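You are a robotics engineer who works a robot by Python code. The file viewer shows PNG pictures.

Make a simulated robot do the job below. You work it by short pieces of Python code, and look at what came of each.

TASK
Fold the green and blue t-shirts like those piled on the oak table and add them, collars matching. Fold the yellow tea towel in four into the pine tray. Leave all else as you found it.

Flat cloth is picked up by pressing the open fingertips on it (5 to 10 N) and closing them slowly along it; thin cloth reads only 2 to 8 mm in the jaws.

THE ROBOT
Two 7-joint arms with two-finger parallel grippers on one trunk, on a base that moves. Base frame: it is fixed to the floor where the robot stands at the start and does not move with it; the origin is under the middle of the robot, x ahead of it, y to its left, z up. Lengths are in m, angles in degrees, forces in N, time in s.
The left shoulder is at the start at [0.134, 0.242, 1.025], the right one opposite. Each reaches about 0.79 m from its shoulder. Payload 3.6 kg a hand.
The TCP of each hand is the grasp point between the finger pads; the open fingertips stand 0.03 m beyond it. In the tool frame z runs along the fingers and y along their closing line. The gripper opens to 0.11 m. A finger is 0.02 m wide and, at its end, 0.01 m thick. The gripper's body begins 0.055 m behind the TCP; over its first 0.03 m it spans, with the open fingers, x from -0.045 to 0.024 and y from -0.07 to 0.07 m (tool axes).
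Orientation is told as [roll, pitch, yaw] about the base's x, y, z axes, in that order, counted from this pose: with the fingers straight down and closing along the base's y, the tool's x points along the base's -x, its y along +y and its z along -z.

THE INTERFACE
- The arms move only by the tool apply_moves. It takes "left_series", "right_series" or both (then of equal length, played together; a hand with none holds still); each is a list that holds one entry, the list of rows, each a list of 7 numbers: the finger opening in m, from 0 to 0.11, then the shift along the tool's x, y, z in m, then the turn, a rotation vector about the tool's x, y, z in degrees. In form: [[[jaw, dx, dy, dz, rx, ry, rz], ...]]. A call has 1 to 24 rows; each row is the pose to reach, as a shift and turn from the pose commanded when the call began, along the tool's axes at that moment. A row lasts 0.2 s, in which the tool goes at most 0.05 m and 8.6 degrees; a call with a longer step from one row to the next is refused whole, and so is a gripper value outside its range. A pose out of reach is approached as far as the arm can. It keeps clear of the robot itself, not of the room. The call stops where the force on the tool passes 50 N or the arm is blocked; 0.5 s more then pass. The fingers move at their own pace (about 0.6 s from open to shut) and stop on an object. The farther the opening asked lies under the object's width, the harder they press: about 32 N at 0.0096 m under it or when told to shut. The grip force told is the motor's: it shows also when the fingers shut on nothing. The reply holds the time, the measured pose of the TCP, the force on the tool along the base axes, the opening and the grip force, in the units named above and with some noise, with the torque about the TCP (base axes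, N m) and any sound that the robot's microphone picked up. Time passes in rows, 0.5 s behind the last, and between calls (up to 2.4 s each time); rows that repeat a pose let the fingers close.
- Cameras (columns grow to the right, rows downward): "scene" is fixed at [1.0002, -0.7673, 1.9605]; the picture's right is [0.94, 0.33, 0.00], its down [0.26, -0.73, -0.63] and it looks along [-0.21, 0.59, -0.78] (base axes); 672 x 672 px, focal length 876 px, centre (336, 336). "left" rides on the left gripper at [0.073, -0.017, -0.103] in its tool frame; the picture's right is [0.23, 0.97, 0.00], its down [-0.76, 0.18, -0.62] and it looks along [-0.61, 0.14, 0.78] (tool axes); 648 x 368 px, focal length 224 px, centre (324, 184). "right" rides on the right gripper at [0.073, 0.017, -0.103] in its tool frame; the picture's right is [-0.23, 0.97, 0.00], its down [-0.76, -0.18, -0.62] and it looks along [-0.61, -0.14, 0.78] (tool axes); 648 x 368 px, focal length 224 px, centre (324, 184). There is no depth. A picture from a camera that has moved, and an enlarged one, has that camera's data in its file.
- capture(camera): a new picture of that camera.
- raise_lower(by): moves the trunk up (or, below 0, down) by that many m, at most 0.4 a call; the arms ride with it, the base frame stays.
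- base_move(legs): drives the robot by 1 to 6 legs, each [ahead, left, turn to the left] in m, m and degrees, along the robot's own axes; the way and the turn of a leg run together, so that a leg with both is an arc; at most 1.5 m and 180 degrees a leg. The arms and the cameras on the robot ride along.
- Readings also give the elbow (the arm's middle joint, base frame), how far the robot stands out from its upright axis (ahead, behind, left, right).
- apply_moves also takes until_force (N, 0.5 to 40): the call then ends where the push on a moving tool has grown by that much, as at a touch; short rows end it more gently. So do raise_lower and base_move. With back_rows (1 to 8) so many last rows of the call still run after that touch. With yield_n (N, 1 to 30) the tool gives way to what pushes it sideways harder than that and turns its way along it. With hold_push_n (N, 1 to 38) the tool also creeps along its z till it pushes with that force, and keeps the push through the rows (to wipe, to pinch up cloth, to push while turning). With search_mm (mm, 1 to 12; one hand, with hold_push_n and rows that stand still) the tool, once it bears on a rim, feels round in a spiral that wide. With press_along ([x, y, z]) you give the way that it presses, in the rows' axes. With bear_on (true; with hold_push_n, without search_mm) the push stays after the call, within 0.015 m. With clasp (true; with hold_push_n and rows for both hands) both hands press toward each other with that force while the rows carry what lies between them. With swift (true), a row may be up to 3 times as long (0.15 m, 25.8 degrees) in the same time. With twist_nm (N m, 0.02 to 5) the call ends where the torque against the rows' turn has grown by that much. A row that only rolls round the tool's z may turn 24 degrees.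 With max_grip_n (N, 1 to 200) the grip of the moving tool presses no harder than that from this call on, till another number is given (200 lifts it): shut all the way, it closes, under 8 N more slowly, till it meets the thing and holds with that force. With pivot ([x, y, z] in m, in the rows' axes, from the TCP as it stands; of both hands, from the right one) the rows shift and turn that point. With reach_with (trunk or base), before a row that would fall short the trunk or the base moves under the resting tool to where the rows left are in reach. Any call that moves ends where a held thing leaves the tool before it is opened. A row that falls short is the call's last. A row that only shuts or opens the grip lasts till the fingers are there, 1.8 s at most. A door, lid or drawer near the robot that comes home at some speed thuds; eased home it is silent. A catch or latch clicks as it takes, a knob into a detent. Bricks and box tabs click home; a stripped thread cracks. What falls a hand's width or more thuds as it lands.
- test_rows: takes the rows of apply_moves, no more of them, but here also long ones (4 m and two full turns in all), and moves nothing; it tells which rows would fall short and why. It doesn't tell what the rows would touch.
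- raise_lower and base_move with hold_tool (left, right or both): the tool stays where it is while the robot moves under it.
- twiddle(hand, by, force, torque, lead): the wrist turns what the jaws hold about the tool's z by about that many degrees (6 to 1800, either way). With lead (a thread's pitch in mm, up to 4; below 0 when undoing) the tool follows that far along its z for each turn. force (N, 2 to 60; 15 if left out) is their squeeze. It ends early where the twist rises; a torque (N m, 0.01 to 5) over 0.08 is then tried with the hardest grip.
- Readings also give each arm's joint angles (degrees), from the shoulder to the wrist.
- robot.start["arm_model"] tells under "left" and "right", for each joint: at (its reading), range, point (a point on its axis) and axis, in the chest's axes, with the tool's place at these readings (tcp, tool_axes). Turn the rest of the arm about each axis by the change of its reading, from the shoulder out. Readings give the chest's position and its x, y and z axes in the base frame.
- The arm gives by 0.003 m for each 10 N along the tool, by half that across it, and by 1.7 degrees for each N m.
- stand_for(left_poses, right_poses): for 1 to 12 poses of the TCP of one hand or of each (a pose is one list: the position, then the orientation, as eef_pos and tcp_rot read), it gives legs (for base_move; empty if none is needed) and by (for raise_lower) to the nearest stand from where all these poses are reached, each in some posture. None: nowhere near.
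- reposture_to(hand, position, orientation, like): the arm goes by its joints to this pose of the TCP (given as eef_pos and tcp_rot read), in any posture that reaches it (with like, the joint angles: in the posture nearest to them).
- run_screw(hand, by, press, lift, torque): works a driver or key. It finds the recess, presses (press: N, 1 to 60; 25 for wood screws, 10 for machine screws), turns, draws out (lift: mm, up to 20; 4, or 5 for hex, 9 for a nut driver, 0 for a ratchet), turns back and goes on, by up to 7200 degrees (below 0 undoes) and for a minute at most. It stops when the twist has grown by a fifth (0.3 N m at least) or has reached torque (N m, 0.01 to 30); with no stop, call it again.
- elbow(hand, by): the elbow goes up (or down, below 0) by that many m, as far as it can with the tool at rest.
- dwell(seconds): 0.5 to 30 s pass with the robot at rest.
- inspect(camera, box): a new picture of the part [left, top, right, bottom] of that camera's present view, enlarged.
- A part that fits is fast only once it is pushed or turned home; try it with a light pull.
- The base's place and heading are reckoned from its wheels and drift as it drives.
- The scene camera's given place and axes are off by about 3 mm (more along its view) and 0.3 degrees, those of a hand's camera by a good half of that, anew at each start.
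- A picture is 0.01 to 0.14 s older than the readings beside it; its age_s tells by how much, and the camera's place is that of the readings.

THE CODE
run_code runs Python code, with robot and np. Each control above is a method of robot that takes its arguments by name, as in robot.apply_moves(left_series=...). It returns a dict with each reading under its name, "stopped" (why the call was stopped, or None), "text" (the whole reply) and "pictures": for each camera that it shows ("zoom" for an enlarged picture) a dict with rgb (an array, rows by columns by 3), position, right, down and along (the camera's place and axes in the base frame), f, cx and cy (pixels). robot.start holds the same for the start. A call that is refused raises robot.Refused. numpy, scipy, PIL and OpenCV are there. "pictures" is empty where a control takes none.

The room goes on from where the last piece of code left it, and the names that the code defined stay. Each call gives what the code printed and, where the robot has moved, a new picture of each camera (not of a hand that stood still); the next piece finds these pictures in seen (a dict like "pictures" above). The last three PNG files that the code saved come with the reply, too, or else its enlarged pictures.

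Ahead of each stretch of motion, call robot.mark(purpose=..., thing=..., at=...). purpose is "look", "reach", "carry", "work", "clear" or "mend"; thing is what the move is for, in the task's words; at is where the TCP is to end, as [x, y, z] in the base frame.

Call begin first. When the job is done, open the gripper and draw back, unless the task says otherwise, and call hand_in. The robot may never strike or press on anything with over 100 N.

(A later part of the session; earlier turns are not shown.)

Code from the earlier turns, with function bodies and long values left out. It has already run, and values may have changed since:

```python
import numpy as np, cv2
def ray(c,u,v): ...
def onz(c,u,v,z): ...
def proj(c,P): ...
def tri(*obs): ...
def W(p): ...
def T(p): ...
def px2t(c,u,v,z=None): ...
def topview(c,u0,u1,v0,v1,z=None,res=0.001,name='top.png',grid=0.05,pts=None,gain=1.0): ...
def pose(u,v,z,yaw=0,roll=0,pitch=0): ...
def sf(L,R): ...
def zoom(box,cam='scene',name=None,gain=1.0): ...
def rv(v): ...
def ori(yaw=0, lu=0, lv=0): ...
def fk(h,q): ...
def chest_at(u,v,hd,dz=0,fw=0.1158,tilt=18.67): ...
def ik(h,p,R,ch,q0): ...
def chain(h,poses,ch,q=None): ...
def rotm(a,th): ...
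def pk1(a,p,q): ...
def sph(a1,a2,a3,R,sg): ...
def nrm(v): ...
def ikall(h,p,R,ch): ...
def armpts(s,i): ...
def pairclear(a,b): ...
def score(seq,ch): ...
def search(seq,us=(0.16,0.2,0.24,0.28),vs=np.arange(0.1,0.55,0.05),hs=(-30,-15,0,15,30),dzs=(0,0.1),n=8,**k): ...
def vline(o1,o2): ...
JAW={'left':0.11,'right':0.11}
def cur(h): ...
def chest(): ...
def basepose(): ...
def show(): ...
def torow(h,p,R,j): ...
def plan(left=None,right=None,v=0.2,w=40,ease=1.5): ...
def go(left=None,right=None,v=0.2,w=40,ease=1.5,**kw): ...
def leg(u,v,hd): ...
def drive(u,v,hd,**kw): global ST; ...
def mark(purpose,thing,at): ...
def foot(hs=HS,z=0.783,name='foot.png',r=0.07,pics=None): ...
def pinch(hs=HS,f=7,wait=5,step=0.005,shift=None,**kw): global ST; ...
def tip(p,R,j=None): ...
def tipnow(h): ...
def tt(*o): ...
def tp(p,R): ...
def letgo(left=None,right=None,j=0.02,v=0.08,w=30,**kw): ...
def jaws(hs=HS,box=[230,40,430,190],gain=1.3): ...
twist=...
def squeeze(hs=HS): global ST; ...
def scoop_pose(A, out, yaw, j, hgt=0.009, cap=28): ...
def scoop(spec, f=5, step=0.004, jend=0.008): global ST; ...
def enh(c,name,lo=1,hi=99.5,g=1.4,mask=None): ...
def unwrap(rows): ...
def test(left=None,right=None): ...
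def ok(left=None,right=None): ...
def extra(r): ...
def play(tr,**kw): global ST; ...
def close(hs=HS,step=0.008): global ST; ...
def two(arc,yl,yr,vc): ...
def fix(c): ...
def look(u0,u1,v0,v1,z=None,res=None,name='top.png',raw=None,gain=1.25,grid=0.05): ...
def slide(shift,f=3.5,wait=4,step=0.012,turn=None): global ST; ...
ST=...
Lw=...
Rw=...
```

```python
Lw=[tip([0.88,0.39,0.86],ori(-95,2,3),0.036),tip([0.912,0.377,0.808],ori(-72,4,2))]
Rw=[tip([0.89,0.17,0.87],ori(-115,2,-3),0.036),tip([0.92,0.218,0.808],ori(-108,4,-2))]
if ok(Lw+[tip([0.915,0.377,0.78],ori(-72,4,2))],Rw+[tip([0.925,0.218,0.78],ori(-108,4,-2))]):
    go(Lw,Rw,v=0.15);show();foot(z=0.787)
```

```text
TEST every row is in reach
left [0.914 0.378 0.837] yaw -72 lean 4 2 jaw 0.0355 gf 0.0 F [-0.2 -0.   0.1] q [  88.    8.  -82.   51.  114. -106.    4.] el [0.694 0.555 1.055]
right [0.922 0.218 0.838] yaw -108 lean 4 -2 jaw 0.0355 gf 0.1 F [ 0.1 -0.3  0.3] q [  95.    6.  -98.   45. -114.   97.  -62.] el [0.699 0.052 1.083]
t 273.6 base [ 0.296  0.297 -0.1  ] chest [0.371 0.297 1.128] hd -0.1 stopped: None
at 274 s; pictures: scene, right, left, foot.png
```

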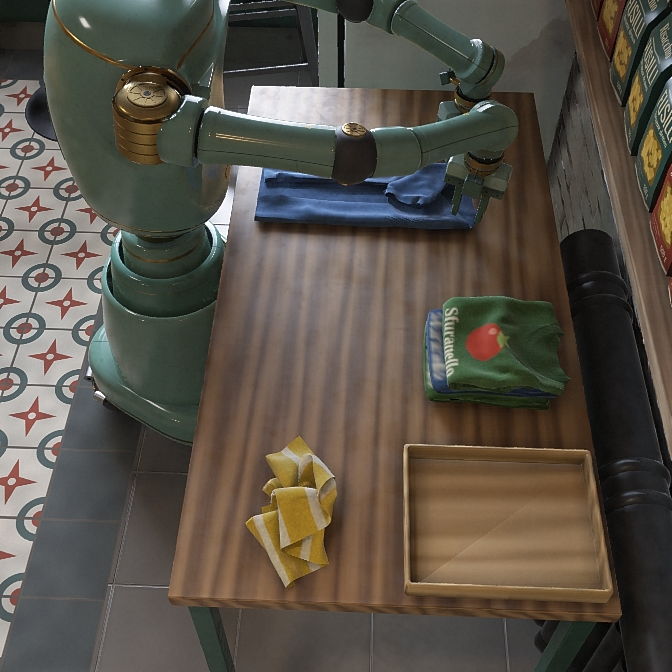

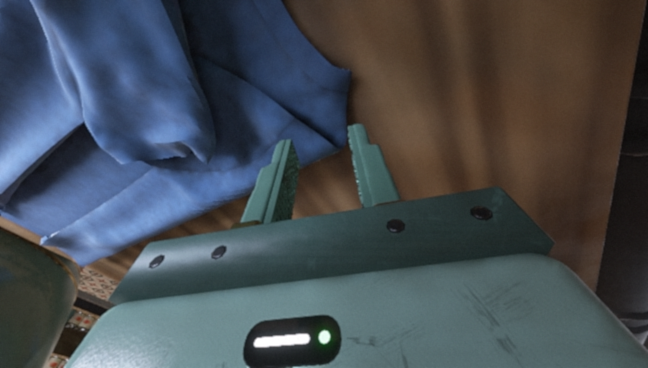

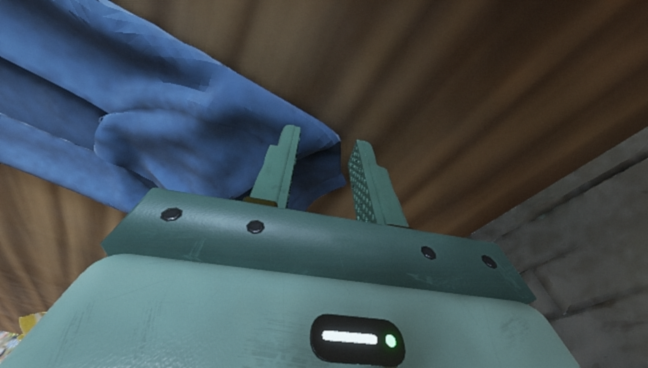

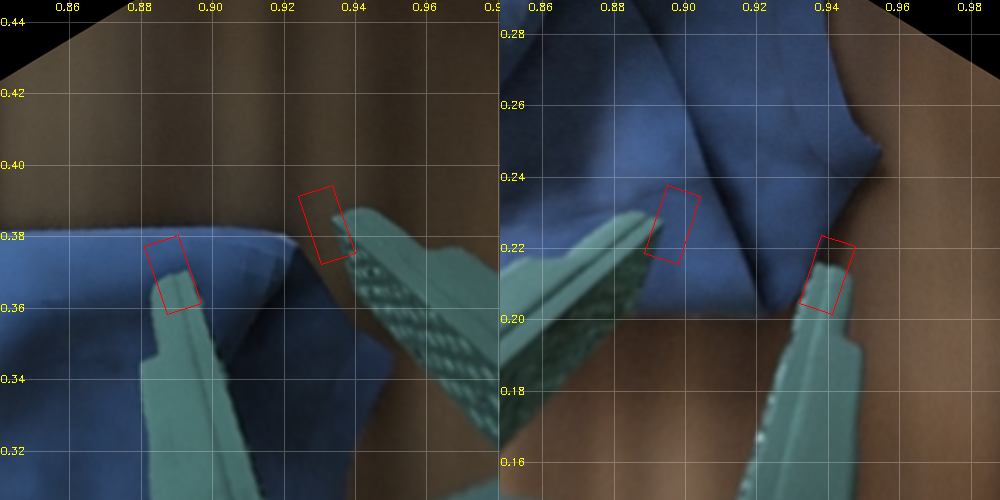

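```python
go([tip([0.912,0.373,0.789],ori(-72,4,2))],[tip([0.919,0.216,0.789],ori(-108,4,-2))],v=0.06)
pinch(wait=2,f=6,shift={'left':[-0.014,-0.004,0],'right':[-0.014,0.004,0]})
mark('work','blue t-shirt',[0.53,0.225,0.835])
Lw=[tip([0.885,0.371,0.84],ori(-78,-2,2)),tip([0.835,0.374,0.895],ori(-85,-15,2))]
Rw=[tip([0.89,0.22,0.84],ori(-102,-2,-2)),tip([0.838,0.222,0.895],ori(-95,-15,-2))]
go(Lw,Rw,v=0.1);show()
if min(ST['left_grip_width'],ST['right_grip_width'])>0.001:
    ST=robot.base_move(legs=[[-0.21,0,0]]);show()
    cs=look(0.48,0.85,0.15,0.52,raw='a.png',gain=1.3)
```

```text
left [0.901 0.371 0.815] yaw -72 lean 4 2 jaw 0.0055 gf 5.9 F [ 1.6 -0.1  5.5] q [  86.    9.  -83.   54.  111. -103.    5.] el [0.692 0.56  1.042]
right [0.908 0.219 0.815] yaw -108 lean 4 -2 jaw 0.0067 gf 4.6 F [ 1.5 -0.5  5.8] q [  93.    8.  -98.   51. -115.   93.  -57.] el [0.697 0.039 1.071]
t 276.8 base [ 0.296  0.297 -0.1  ] chest [0.37  0.297 1.128] hd -0.1 stopped: None
left [0.826 0.375 0.921] yaw -85 lean -15 2 jaw 0.0053 gf 4.9 F [-0.1  0.1 -0.4] q [  95.   27.  -85.  103.  104. -106.   25.] el [0.679 0.654 1.091]
right [0.83  0.221 0.922] yaw -96 lean -15 -2 jaw 0.0031 gf 31.7 F [ 0.1 -0.1  0. ] q [ 106.   26.  -99.  102. -129.   92.  -34.] el [ 0.681 -0.056  1.142]
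t 279.2 base [ 0.296  0.297 -0.1  ] chest [0.371 0.297 1.128] hd -0.1 stopped: None
left [0.616 0.376 0.922] yaw -85 lean -15 2 jaw 0.0053 gf 4.4 F [-0.1  0.   0.1] q [  95.   27.  -85.  103.  104. -106.   25.] el [0.469 0.655 1.092]
right [0.619 0.221 0.922] yaw -96 lean -15 -2 jaw 0.0031 gf 32.3 F [0.1 0.1 0.1] q [ 106.   26.  -99.  102. -129.   92.  -34.] el [ 0.472 -0.054  1.142]
t 281.2 base [0.085 0.295 0.   ] chest [0.16  0.297 1.128] hd -0.1 stopped: None
at 281 s; pictures: scene, right, left, a.png, top.png
```

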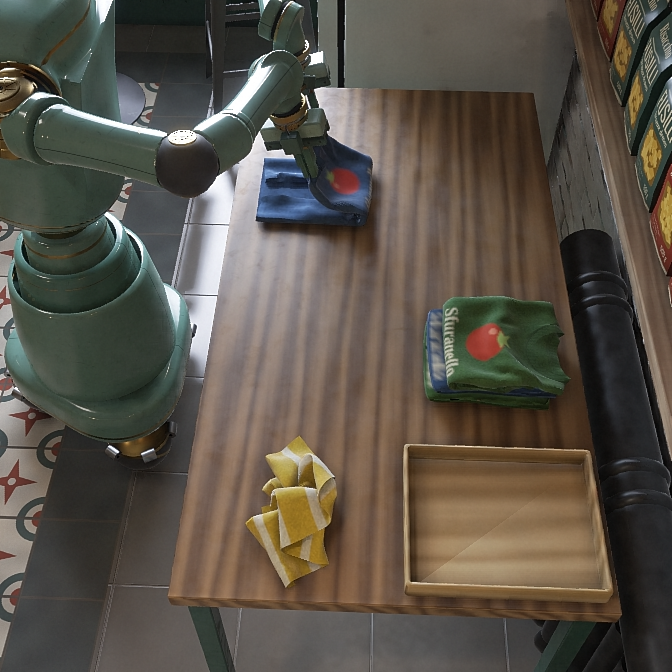

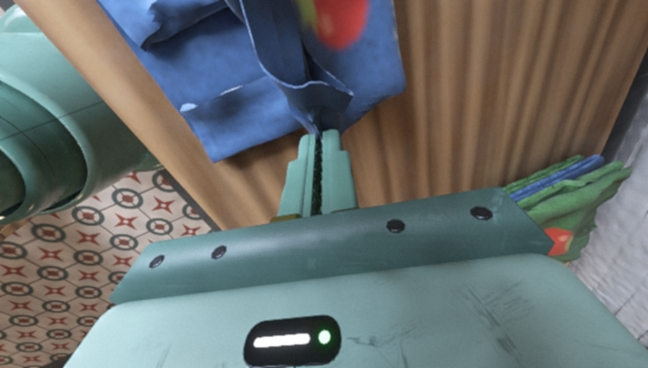

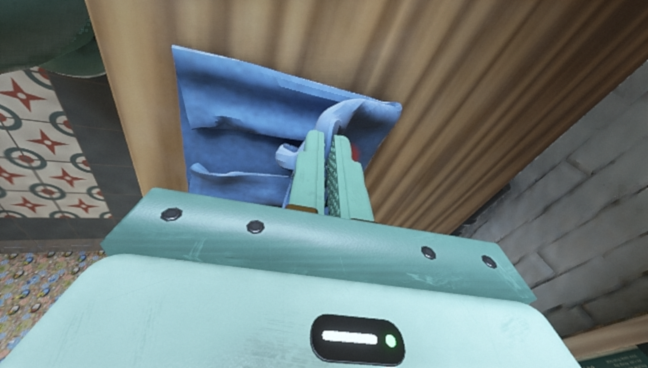

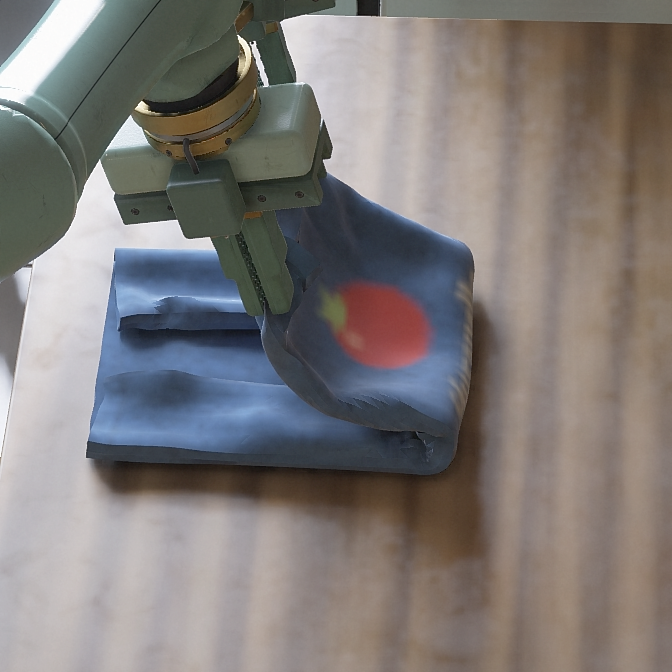

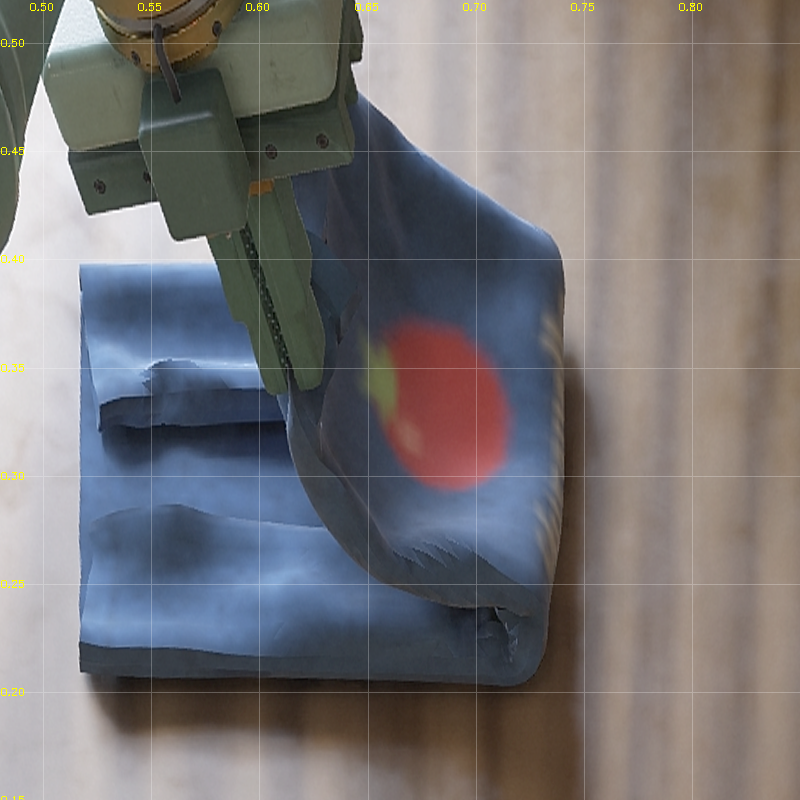

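```python
show()
for h,q in (('left',(172,45)),('right',(214,163))): print(px2t(seen[h],*q,0.785))
Lw=[tip([0.59,0.375,0.882],ori(-90,-25,2)),tip([0.555,0.375,0.848],ori(-95,-36,2)),tip([0.541,0.375,0.812],ori(-98,-43,2))]
for lu,lv in ((-40,-2),(-33,-4),(-28,-5)):
    Rw=[tip([0.593,0.222,0.882],ori(-90,-22,-2)),tip([0.558,0.223,0.848],ori(-85,lu*0.85,lv*0.7)),tip([0.543,0.223,0.812],ori(-82,lu,lv))]
    if ok(Lw,Rw):
        mark('work','blue t-shirt',Rw[-1][0]);go(Lw,Rw,v=0.1,w=25);show()
        cs=look(0.47,0.82,0.15,0.48,raw='a.png',gain=1.3);break
```

```text
left [0.616 0.376 0.922] yaw -85 lean -15 2 jaw 0.0053 gf 4.4 F [-0.1  0.   0.1] q [  95.   27.  -85.  103.  104. -106.   25.] el [0.469 0.655 1.092]
right [0.619 0.221 0.922] yaw -96 lean -15 -2 jaw 0.0031 gf 32.3 F [0.1 0.1 0.1] q [ 106.   26.  -99.  102. -129.   92.  -34.] el [ 0.472 -0.054  1.142]
t 281.2 base [0.085 0.295 0.   ] chest [0.16  0.297 1.128] hd -0.1 stopped: None
[0.516 0.38  0.785]
[0.516 0.205 0.785]
TEST every row is in reach
left [0.521 0.375 0.833] yaw -100 lean -43 2 jaw 0.0053 gf 4.0 F [-0.1  0.   0.1] q [  81.   28. -104.  131.   58. -117.   48.] el [0.448 0.662 1.015]
right [0.524 0.221 0.835] yaw -80 lean -40 -2 jaw 0.0031 gf 31.9 F [0.2 0.1 0. ] q [ 128.   -5. -147.  130. -164.   73.   39.] el [0.467 0.097 1.237]
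t 283.4 base [0.085 0.295 0.   ] chest [0.161 0.297 1.127] hd -0.1 stopped: None
at 284 s; pictures: scene, right, left, a.png, top.png
```

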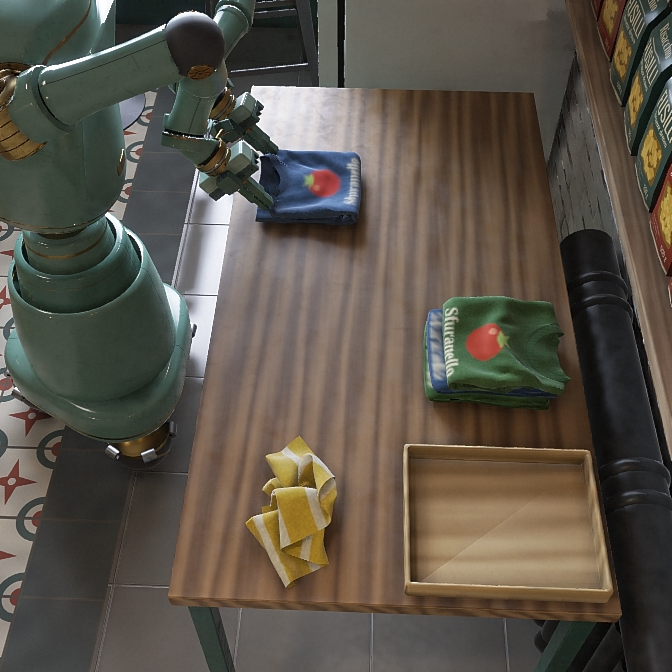

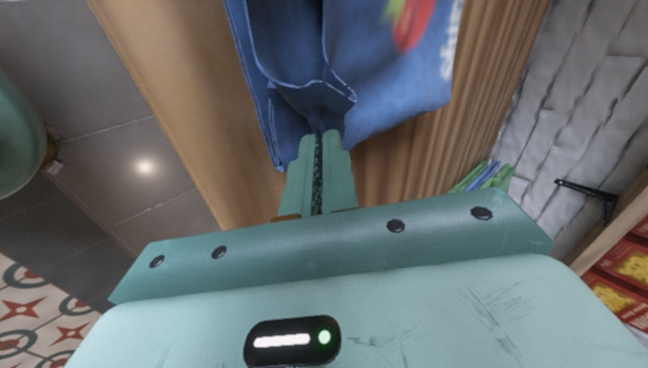

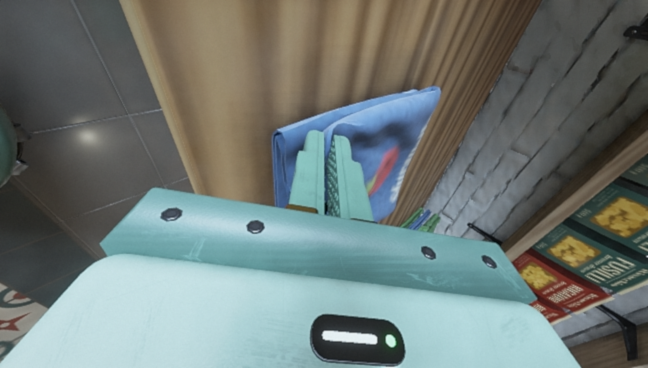

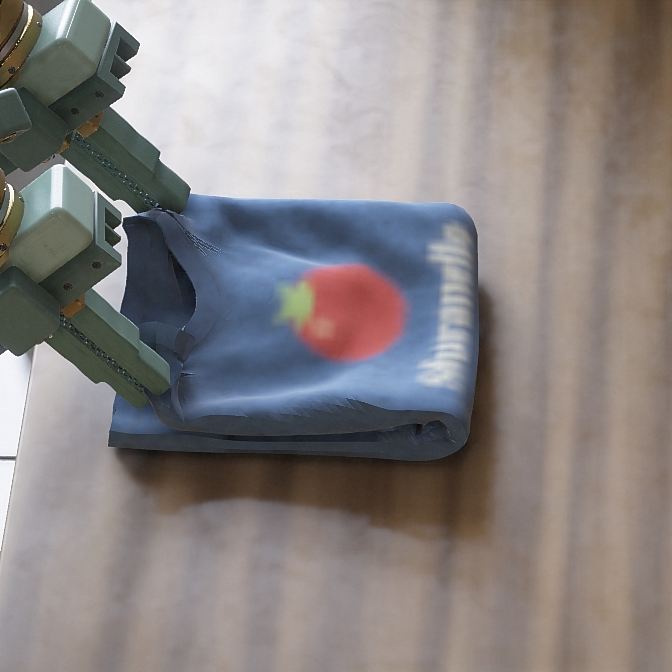

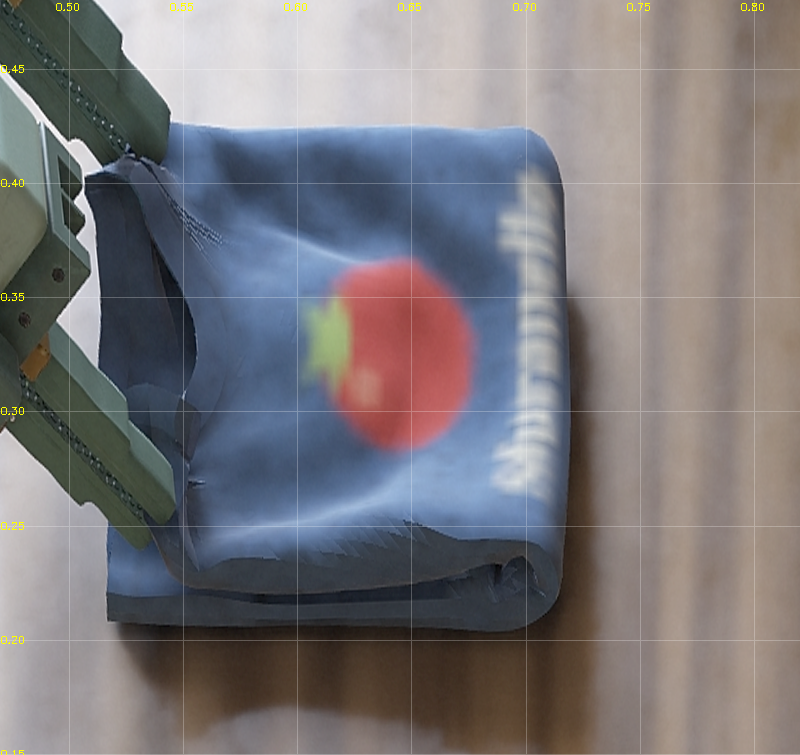

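```python
Lw=[tip([0.533,0.375,0.813],ori(-95,-33,2)),tip([0.50,0.375,0.808],ori(-88,-18,2)),tip([0.51,0.375,0.86],ori(-80,-5,2)),tip([0.60,0.31,0.865],ori(-75),0.11)]
Rw=[tip([0.537,0.229,0.813],ori(-85,-28,-2)),tip([0.50,0.24,0.807],ori(-88,-12,-2)),tip([0.50,0.19,0.86],ori(-95,0,-2)),tip([0.55,0.0,0.90],ori(-115),0.04)]
if ok(Lw,Rw):
    mark('clear','blue t-shirt',Rw[-1][0]);letgo(Lw,Rw,j=0.024,v=0.11,w=35);show()
    cs=look(0.47,0.82,0.15,0.48,raw='a.png',gain=1.3)
```

```text
TEST every row is in reach
left [0.6   0.31  0.895] yaw -75 lean 0 0 jaw 0.1099 gf 0.1 F [-0.4  0.3 -0.2] q [  95.   13.  -88.   86.  119. -109.   33.] el [0.488 0.578 1.089]
right [0.55 0.   0.93] yaw -115 lean -0 -0 jaw 0.0391 gf 0.1 F [-0.1 -0.3 -0.1] q [ 130.   58. -126.  115. -107.   88.  -40.] el [ 0.35  -0.197  1.196]
t 292.8 base [0.085 0.295 0.   ] chest [0.16  0.297 1.128] hd -0.1 stopped: None
at 293 s; pictures: scene, right, left, a.png, top.png
```

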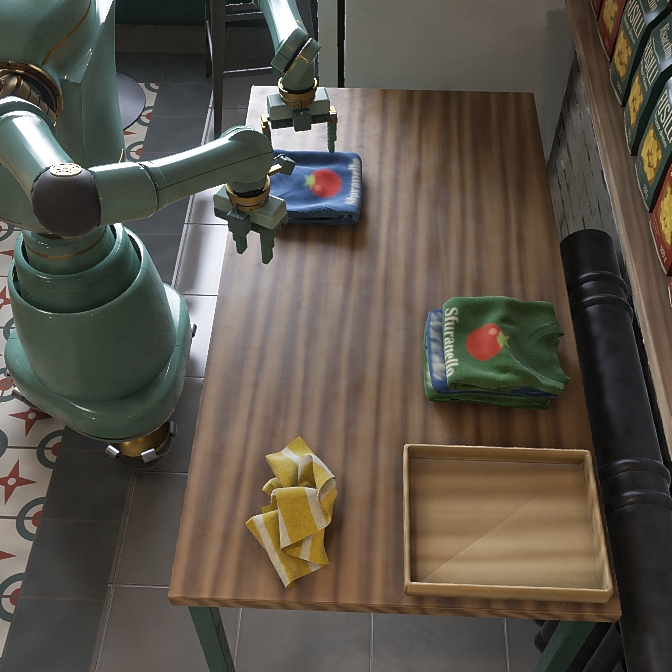

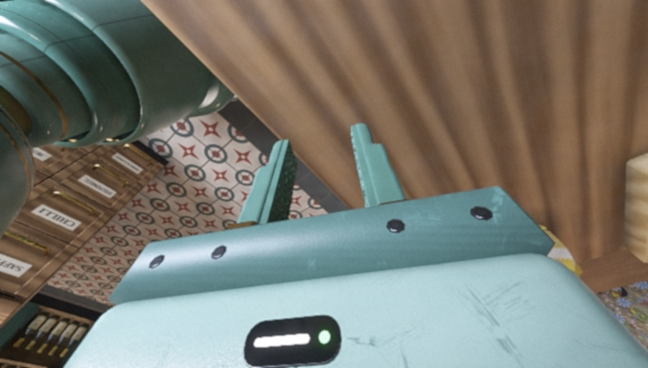

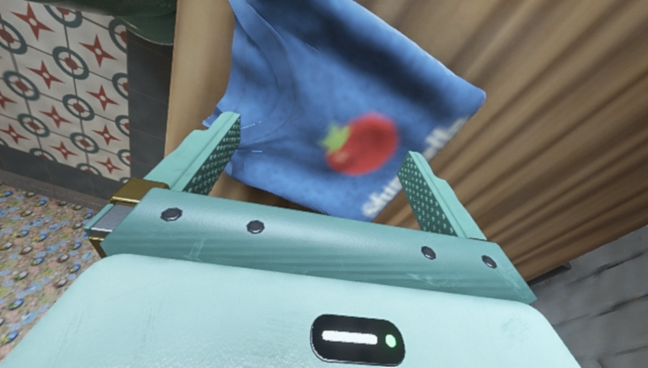

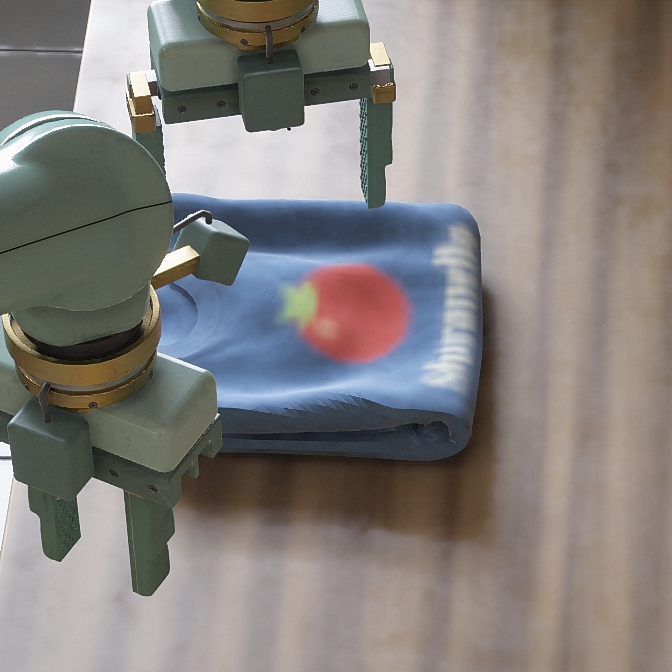

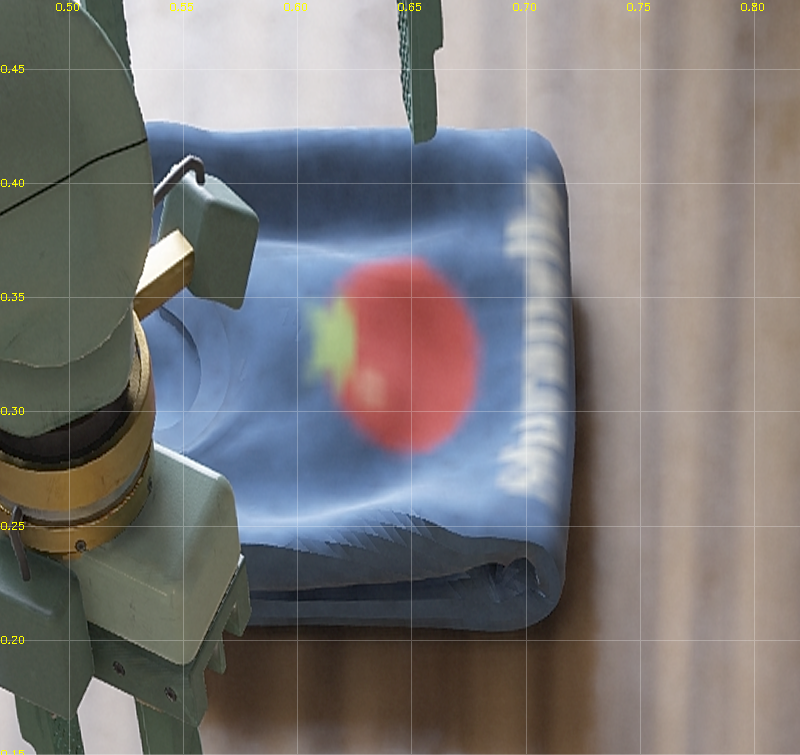

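```python
Lw=[tip([0.617,0.295,0.83],ori(-80),0.11),tip([0.617,0.295,0.794],ori(-80),0.11)]
Rw=[tip([0.58,0.0,0.90],ori(-130),0.04),tip([0.61,0.0,0.90],ori(-145),0.04)]
if ok(Lw+[tip([0.635,0.295,0.788],ori(y)) for y in (-140,-200,-262)],Rw+[Rw[-1]]*3):
    mark('reach','blue t-shirt',Lw[-1][0]);go(Lw,Rw,v=0.08)
    mark('work','blue t-shirt',[0.635,0.295,0.818]);twist('left',180,wait=3,shift=(0.018,0,0),rate=8.58)
    cs=look(0.47,0.82,0.15,0.48,raw='a.png',gain=1.3)
```

```text
TEST every row is in reach
left [0.635 0.295 0.818] yaw 100 lean 0 0 jaw 0.1099 gf 0.1 F [-0.2 -0.6  4.9] q [  77.    4.  -72.   68.  100. -116. -162.] el [0.468 0.531 1.001]
right [ 0.61  -0.     0.929] yaw -145 lean 0 0 jaw 0.0391 gf 0.0 F [ 0.  -0.5  0.2] q [ 124.   50. -121.   99. -104.   89.  -18.] el [ 0.387 -0.169  1.192]
t 299.9 base [0.085 0.295 0.   ] chest [0.16  0.297 1.128] hd -0.1 stopped: None
at 300 s; pictures: scene, right, left, a.png, top.png
```

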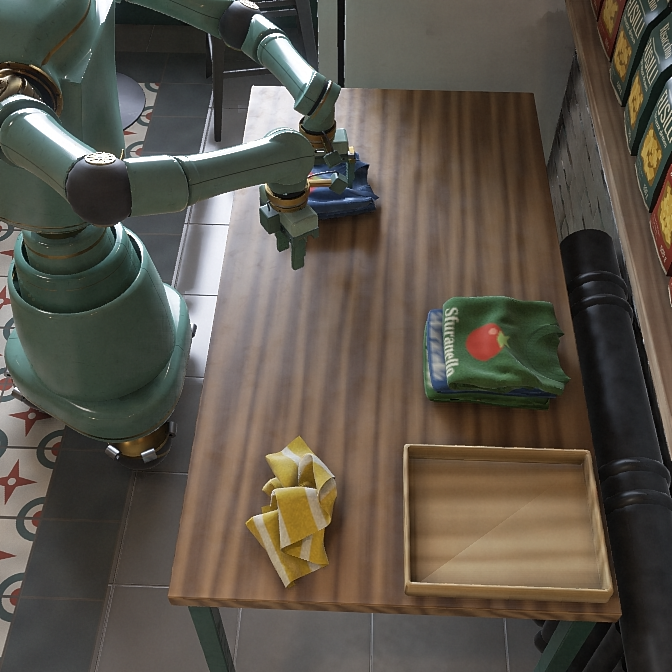

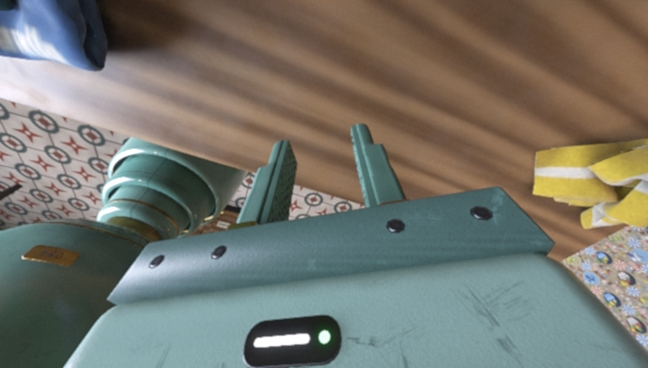

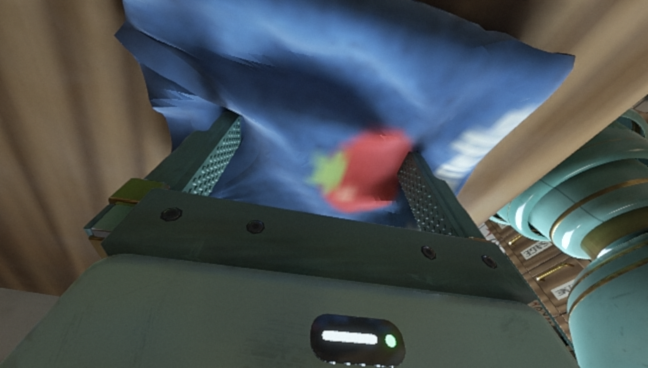

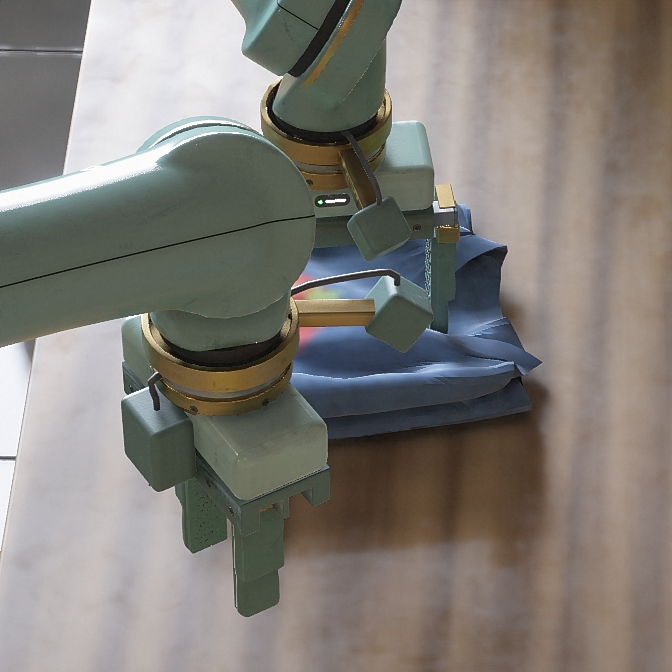

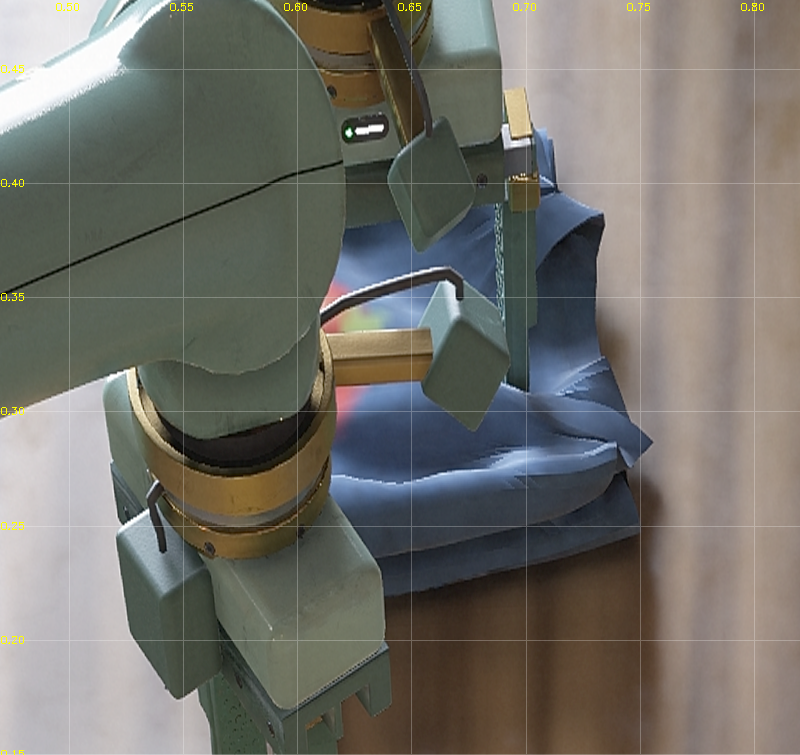

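```python
outR=[0.225,-0.974];outL=[-0.225,0.974];yw=-167
mark('reach','blue t-shirt',[0.715,0.25,0.86])
go([tip([0.637,0.297,0.86],ori(-255),0.11)],None,v=0.14)
ST=robot.base_move(legs=[[0.055,0.01,0]])
Lw=[tip([0.69,0.36,0.868],ori(-210,0,5),0.06),scoop_pose([0.689,0.372,0.838],outL,yw,0.04)]
Rw=[tip([0.70,0.16,0.885],ori(-158,0,-5),0.04),scoop_pose([0.713,0.273,0.838],outR,yw,0.04)]
if ok(Lw+[scoop_pose([0.689,0.372,0.785],outL,yw,0.008)],Rw+[scoop_pose([0.713,0.273,0.785],outR,yw,0.008)]):
    go(Lw,Rw,v=0.14);show()
    cs=look(0.47,0.82,0.15,0.48);foot(z=0.79)
```

```text
TEST every row is in reach
left [0.684 0.397 0.863] yaw -167 lean -2 11 jaw 0.041 gf 0.1 F [-0.   0.2  0. ] q [  82.   28.  -76.   91.  108. -102.  -75.] el [0.509 0.669 1.035]
right [0.72  0.249 0.863] yaw -167 lean 3 -10 jaw 0.0391 gf 0.0 F [-0.2 -0.3  0.5] q [ 103.   16. -107.   71.  -98.   80.   15.] el [0.541 0.005 1.123]
t 306.2 base [0.141 0.308 0.   ] chest [0.215 0.307 1.128] hd -0.1 stopped: None
at 306 s; pictures: scene, right, left, top.png, foot.png
```

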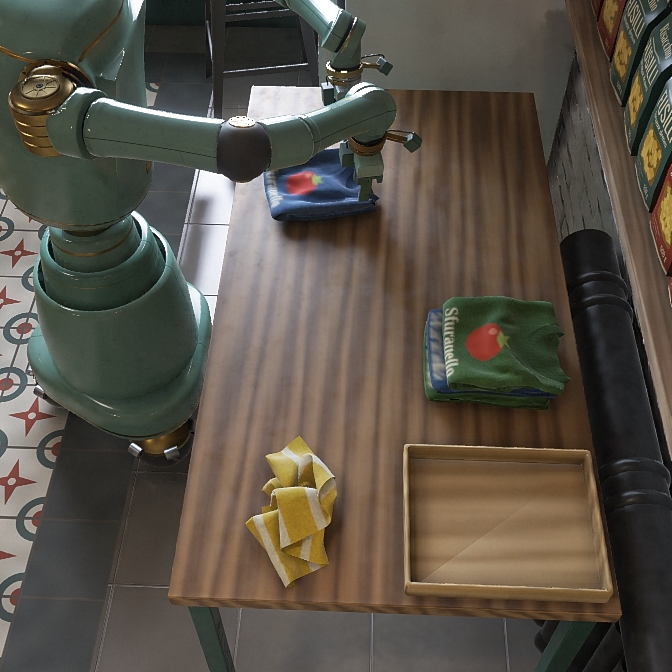

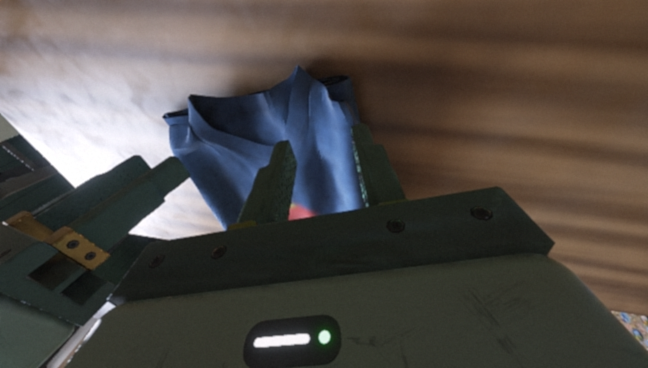

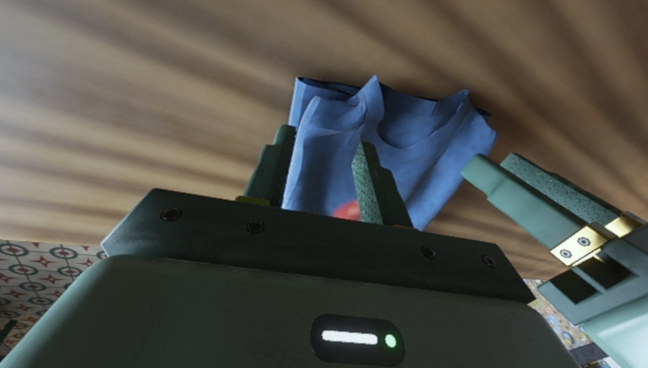

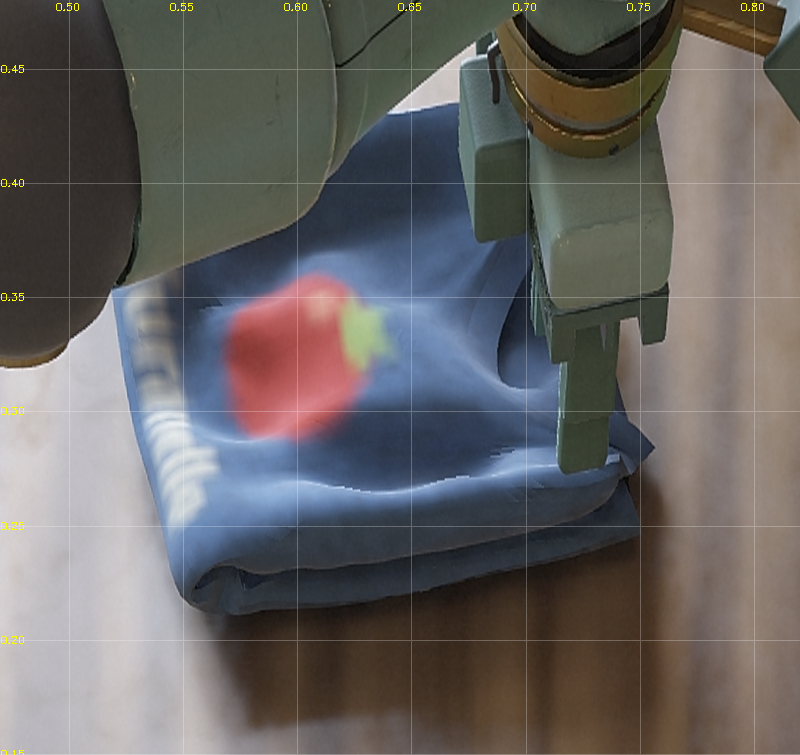

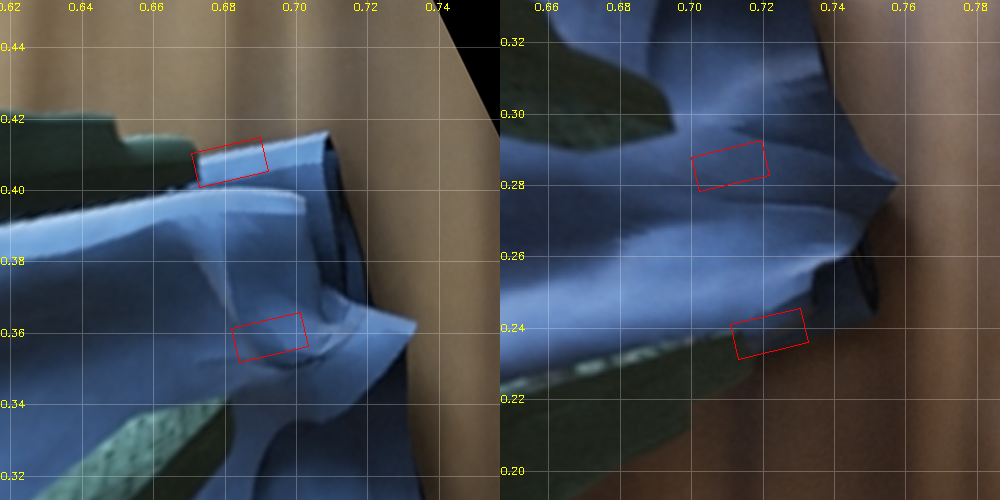

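```python
AL=[0.688,0.377];AR=[0.712,0.273]
go([scoop_pose(AL+[0.825],outL,yw,0.042),scoop_pose(AL+[0.793],outL,yw,0.042)],[scoop_pose(AR+[0.825],outR,yw,0.042),scoop_pose(AR+[0.792],outR,yw,0.042)],v=0.06)
scoop({'left':(outL,yw,0.009,28),'right':(outR,yw,0.009,28)})
jaws(gain=1.6);print(tipnow('left'),tipnow('right'))
```

```text
left [0.684 0.393 0.815] yaw -167 lean -6 27 jaw 0.0084 gf 6.0 F [-1.2  1.   3.1] q [ 68.  33. -67.  92.  97. -80. -93.] el [0.47  0.695 0.979]
right [0.715 0.256 0.814] yaw -167 lean 6 -27 jaw 0.0074 gf 24.9 F [ 0.2 -0.8  3.6] q [ 90.  21. -98.  68. -89.  71.   5.] el [ 0.529 -0.018  1.06 ]
t 310.9 base [0.141 0.308 0.   ] chest [0.214 0.306 1.128] hd -0.1 stopped: None
[0.687 0.38  0.788] [0.712 0.27  0.788]
at 311 s; pictures: scene, right, left, jaws.png
```

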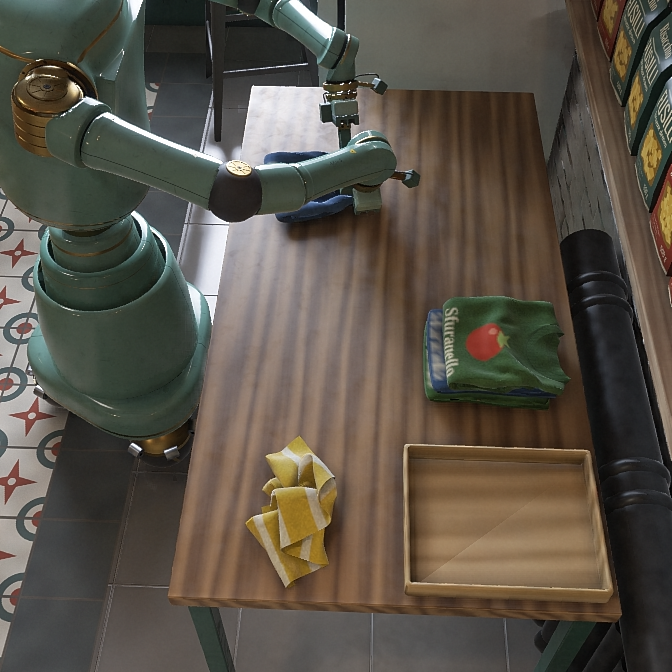

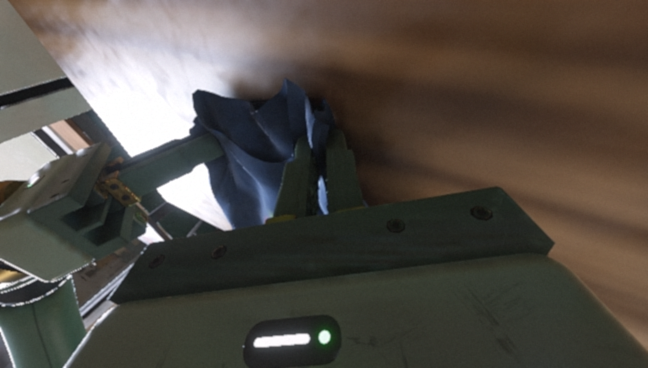

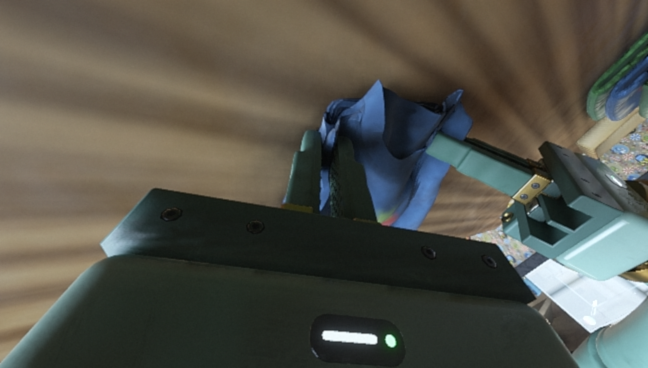

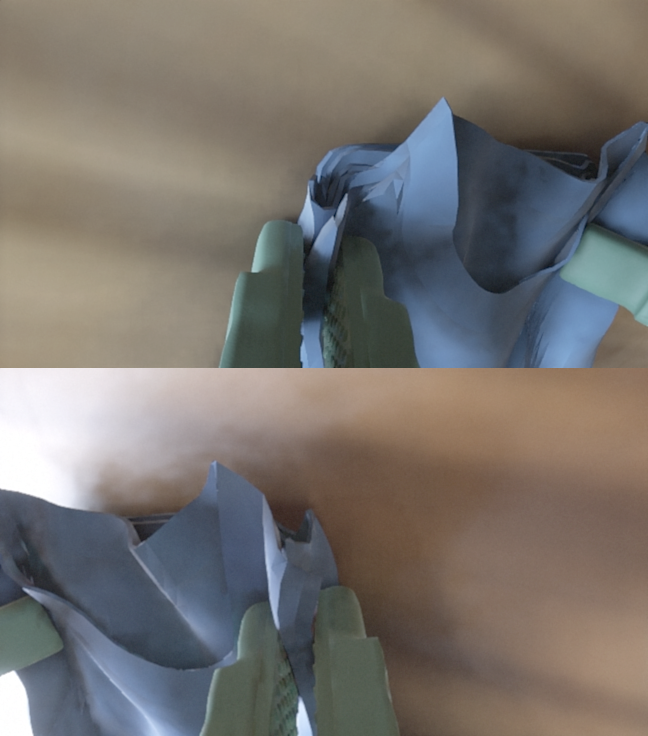

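```python
mark('carry','blue t-shirt',[1.02,-0.18,0.89])
Lw=[tip([0.688,0.381,0.82],ori(-170,-4,26)),tip([0.69,0.378,0.89],ori(-178,0,23)),tip([0.685,0.37,1.05],ori(-180,0,22))]
Rw=[tip([0.708,0.266,0.82],ori(-170,4,-26)),tip([0.695,0.254,0.89],ori(-178,0,-23)),tip([0.685,0.244,1.05],ori(-180,0,-22))]
if ok(Lw,Rw):
    go(Lw,Rw,v=0.1);show();jaws(gain=1.5)
    if min(ST['left_grip_width'],ST['right_grip_width'])>0.005:
        drive(0.335,-0.112,0);show()
        cs=look(0.75,1.15,-0.3,0.15,z=0.85,raw='a.png')
```

```text
TEST every row is in reach
left [0.685 0.381 1.076] yaw -180 lean 0 22 jaw 0.0082 gf 4.2 F [-0.  -0.1 -0.5] q [ 104.   27.  -69.   86.  139. -114.  -81.] el [0.523 0.667 1.145]
right [0.686 0.235 1.076] yaw -180 lean 0 -22 jaw 0.0072 gf 23.7 F [ 0.1  0.1 -0.2] q [120.  29. -94.  85. -90.  93.  28.] el [ 0.507 -0.06   1.214]
t 314.4 base [0.141 0.308 0.   ] chest [0.215 0.307 1.128] hd -0.1 stopped: None
left [ 0.877 -0.037  1.076] yaw -180 lean 0 22 jaw 0.0082 gf 4.0 F [-0.3 -0.1 -0.4] q [ 104.   27.  -69.   86.  139. -114.  -81.] el [0.715 0.249 1.145]
right [ 0.878 -0.183  1.076] yaw -180 lean 0 -22 jaw 0.0072 gf 23.3 F [0. 0. 0.] q [120.  29. -94.  86. -90.  93.  28.] el [ 0.699 -0.478  1.214]
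t 318.8 base [ 0.332 -0.111  0.2  ] chest [ 0.407 -0.112  1.128] hd 0.1 stopped: None
at 319 s; pictures: scene, right, left, jaws.png, a.png, top.png
```

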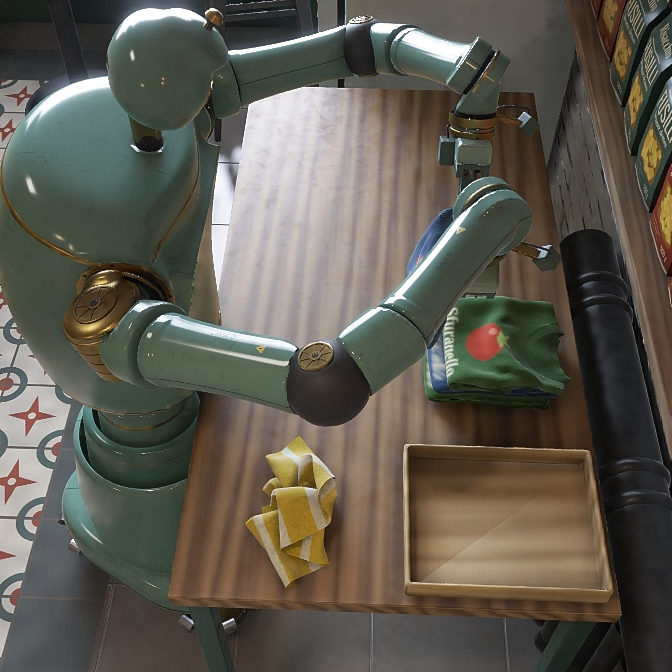

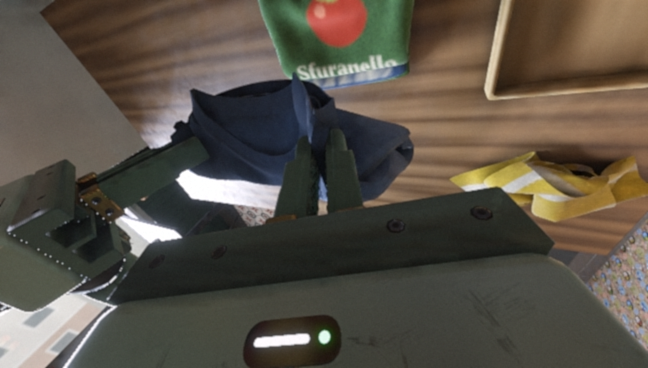

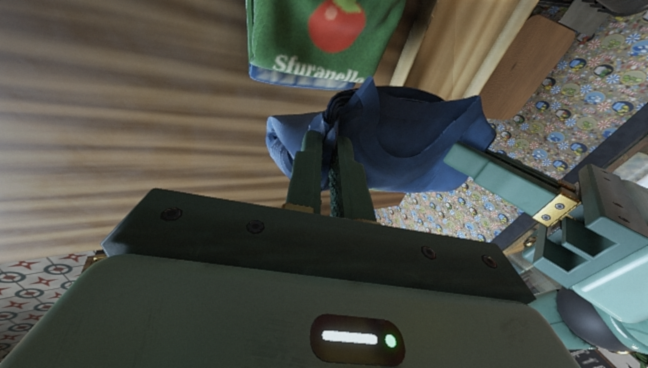

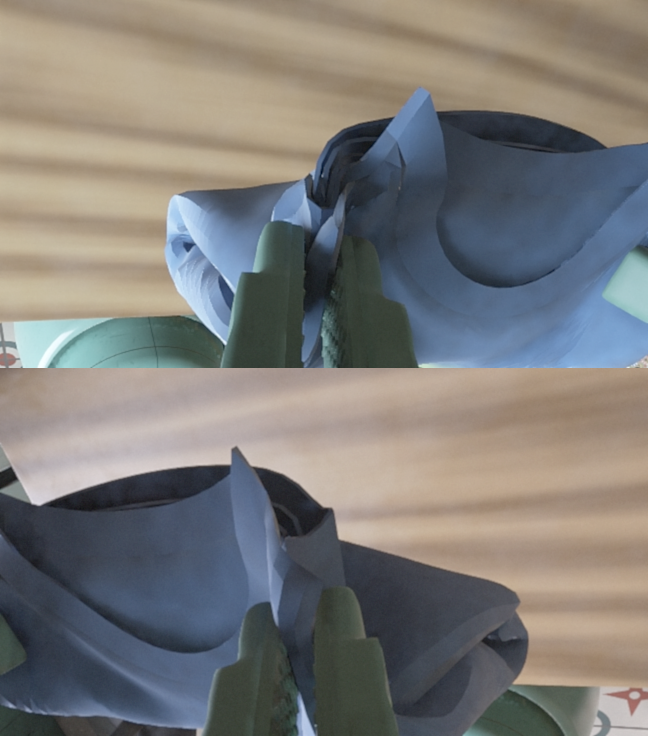

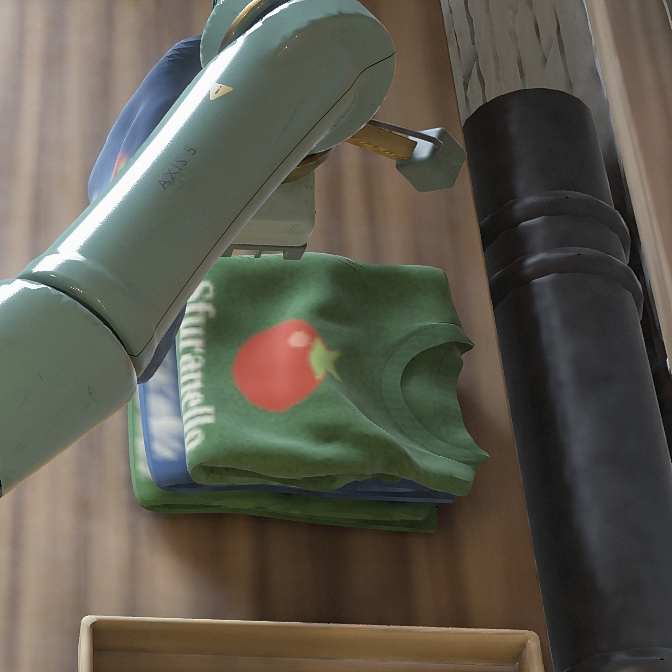

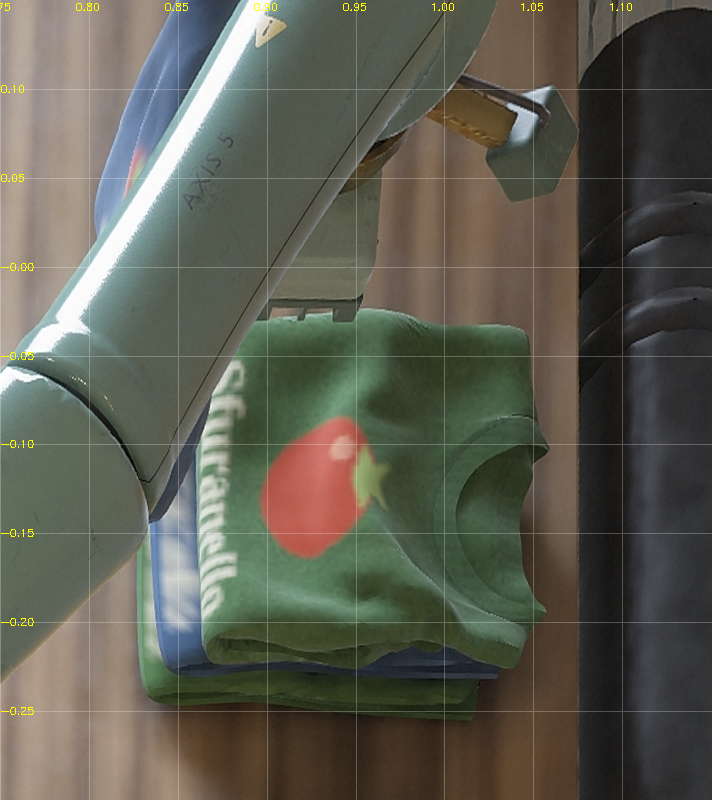

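```python
L,Rr=seen['left'],seen['right']
print(px2t(L,251,79,0.82),px2t(Rr,408,73,0.82),px2t(L,252,64,0.84),px2t(Rr,406,62,0.84))
tt((L,337,24),(Rr,336,17));tt((L,281,64),(Rr,301,72));tt((L,318,72),(Rr,345,68))
tt((Rr,410,130),(cs,146,381))
for z in (0.88,0.89,0.9): print(px2t(L,268,118,z),px2t(Rr,410,130,z))
```

```text
[ 0.846 -0.034  0.82 ] [ 0.854 -0.201  0.82 ] [ 0.871 -0.031  0.84 ] [ 0.873 -0.201  0.84 ]
[ 0.936 -0.126  0.86 ] [ 0.2 -0.8  0.1  0.9]
[ 0.884 -0.062  0.862] [ 0.1 -2.1  0.3  1.8]
[ 0.876 -0.121  0.844] [ 0.2 -1.3  0.1  1.4]
[ 0.831 -0.215  0.941] [-1.1  1.4  1.9  2.2]
[ 0.817 -0.048  0.88 ] [ 0.8  -0.21  0.88]
[ 0.822 -0.046  0.89 ] [ 0.805 -0.211  0.89 ]
[ 0.827 -0.044  0.9  ] [ 0.811 -0.212  0.9  ]
at 319 s; pictures: none, as the robot has not moved
```

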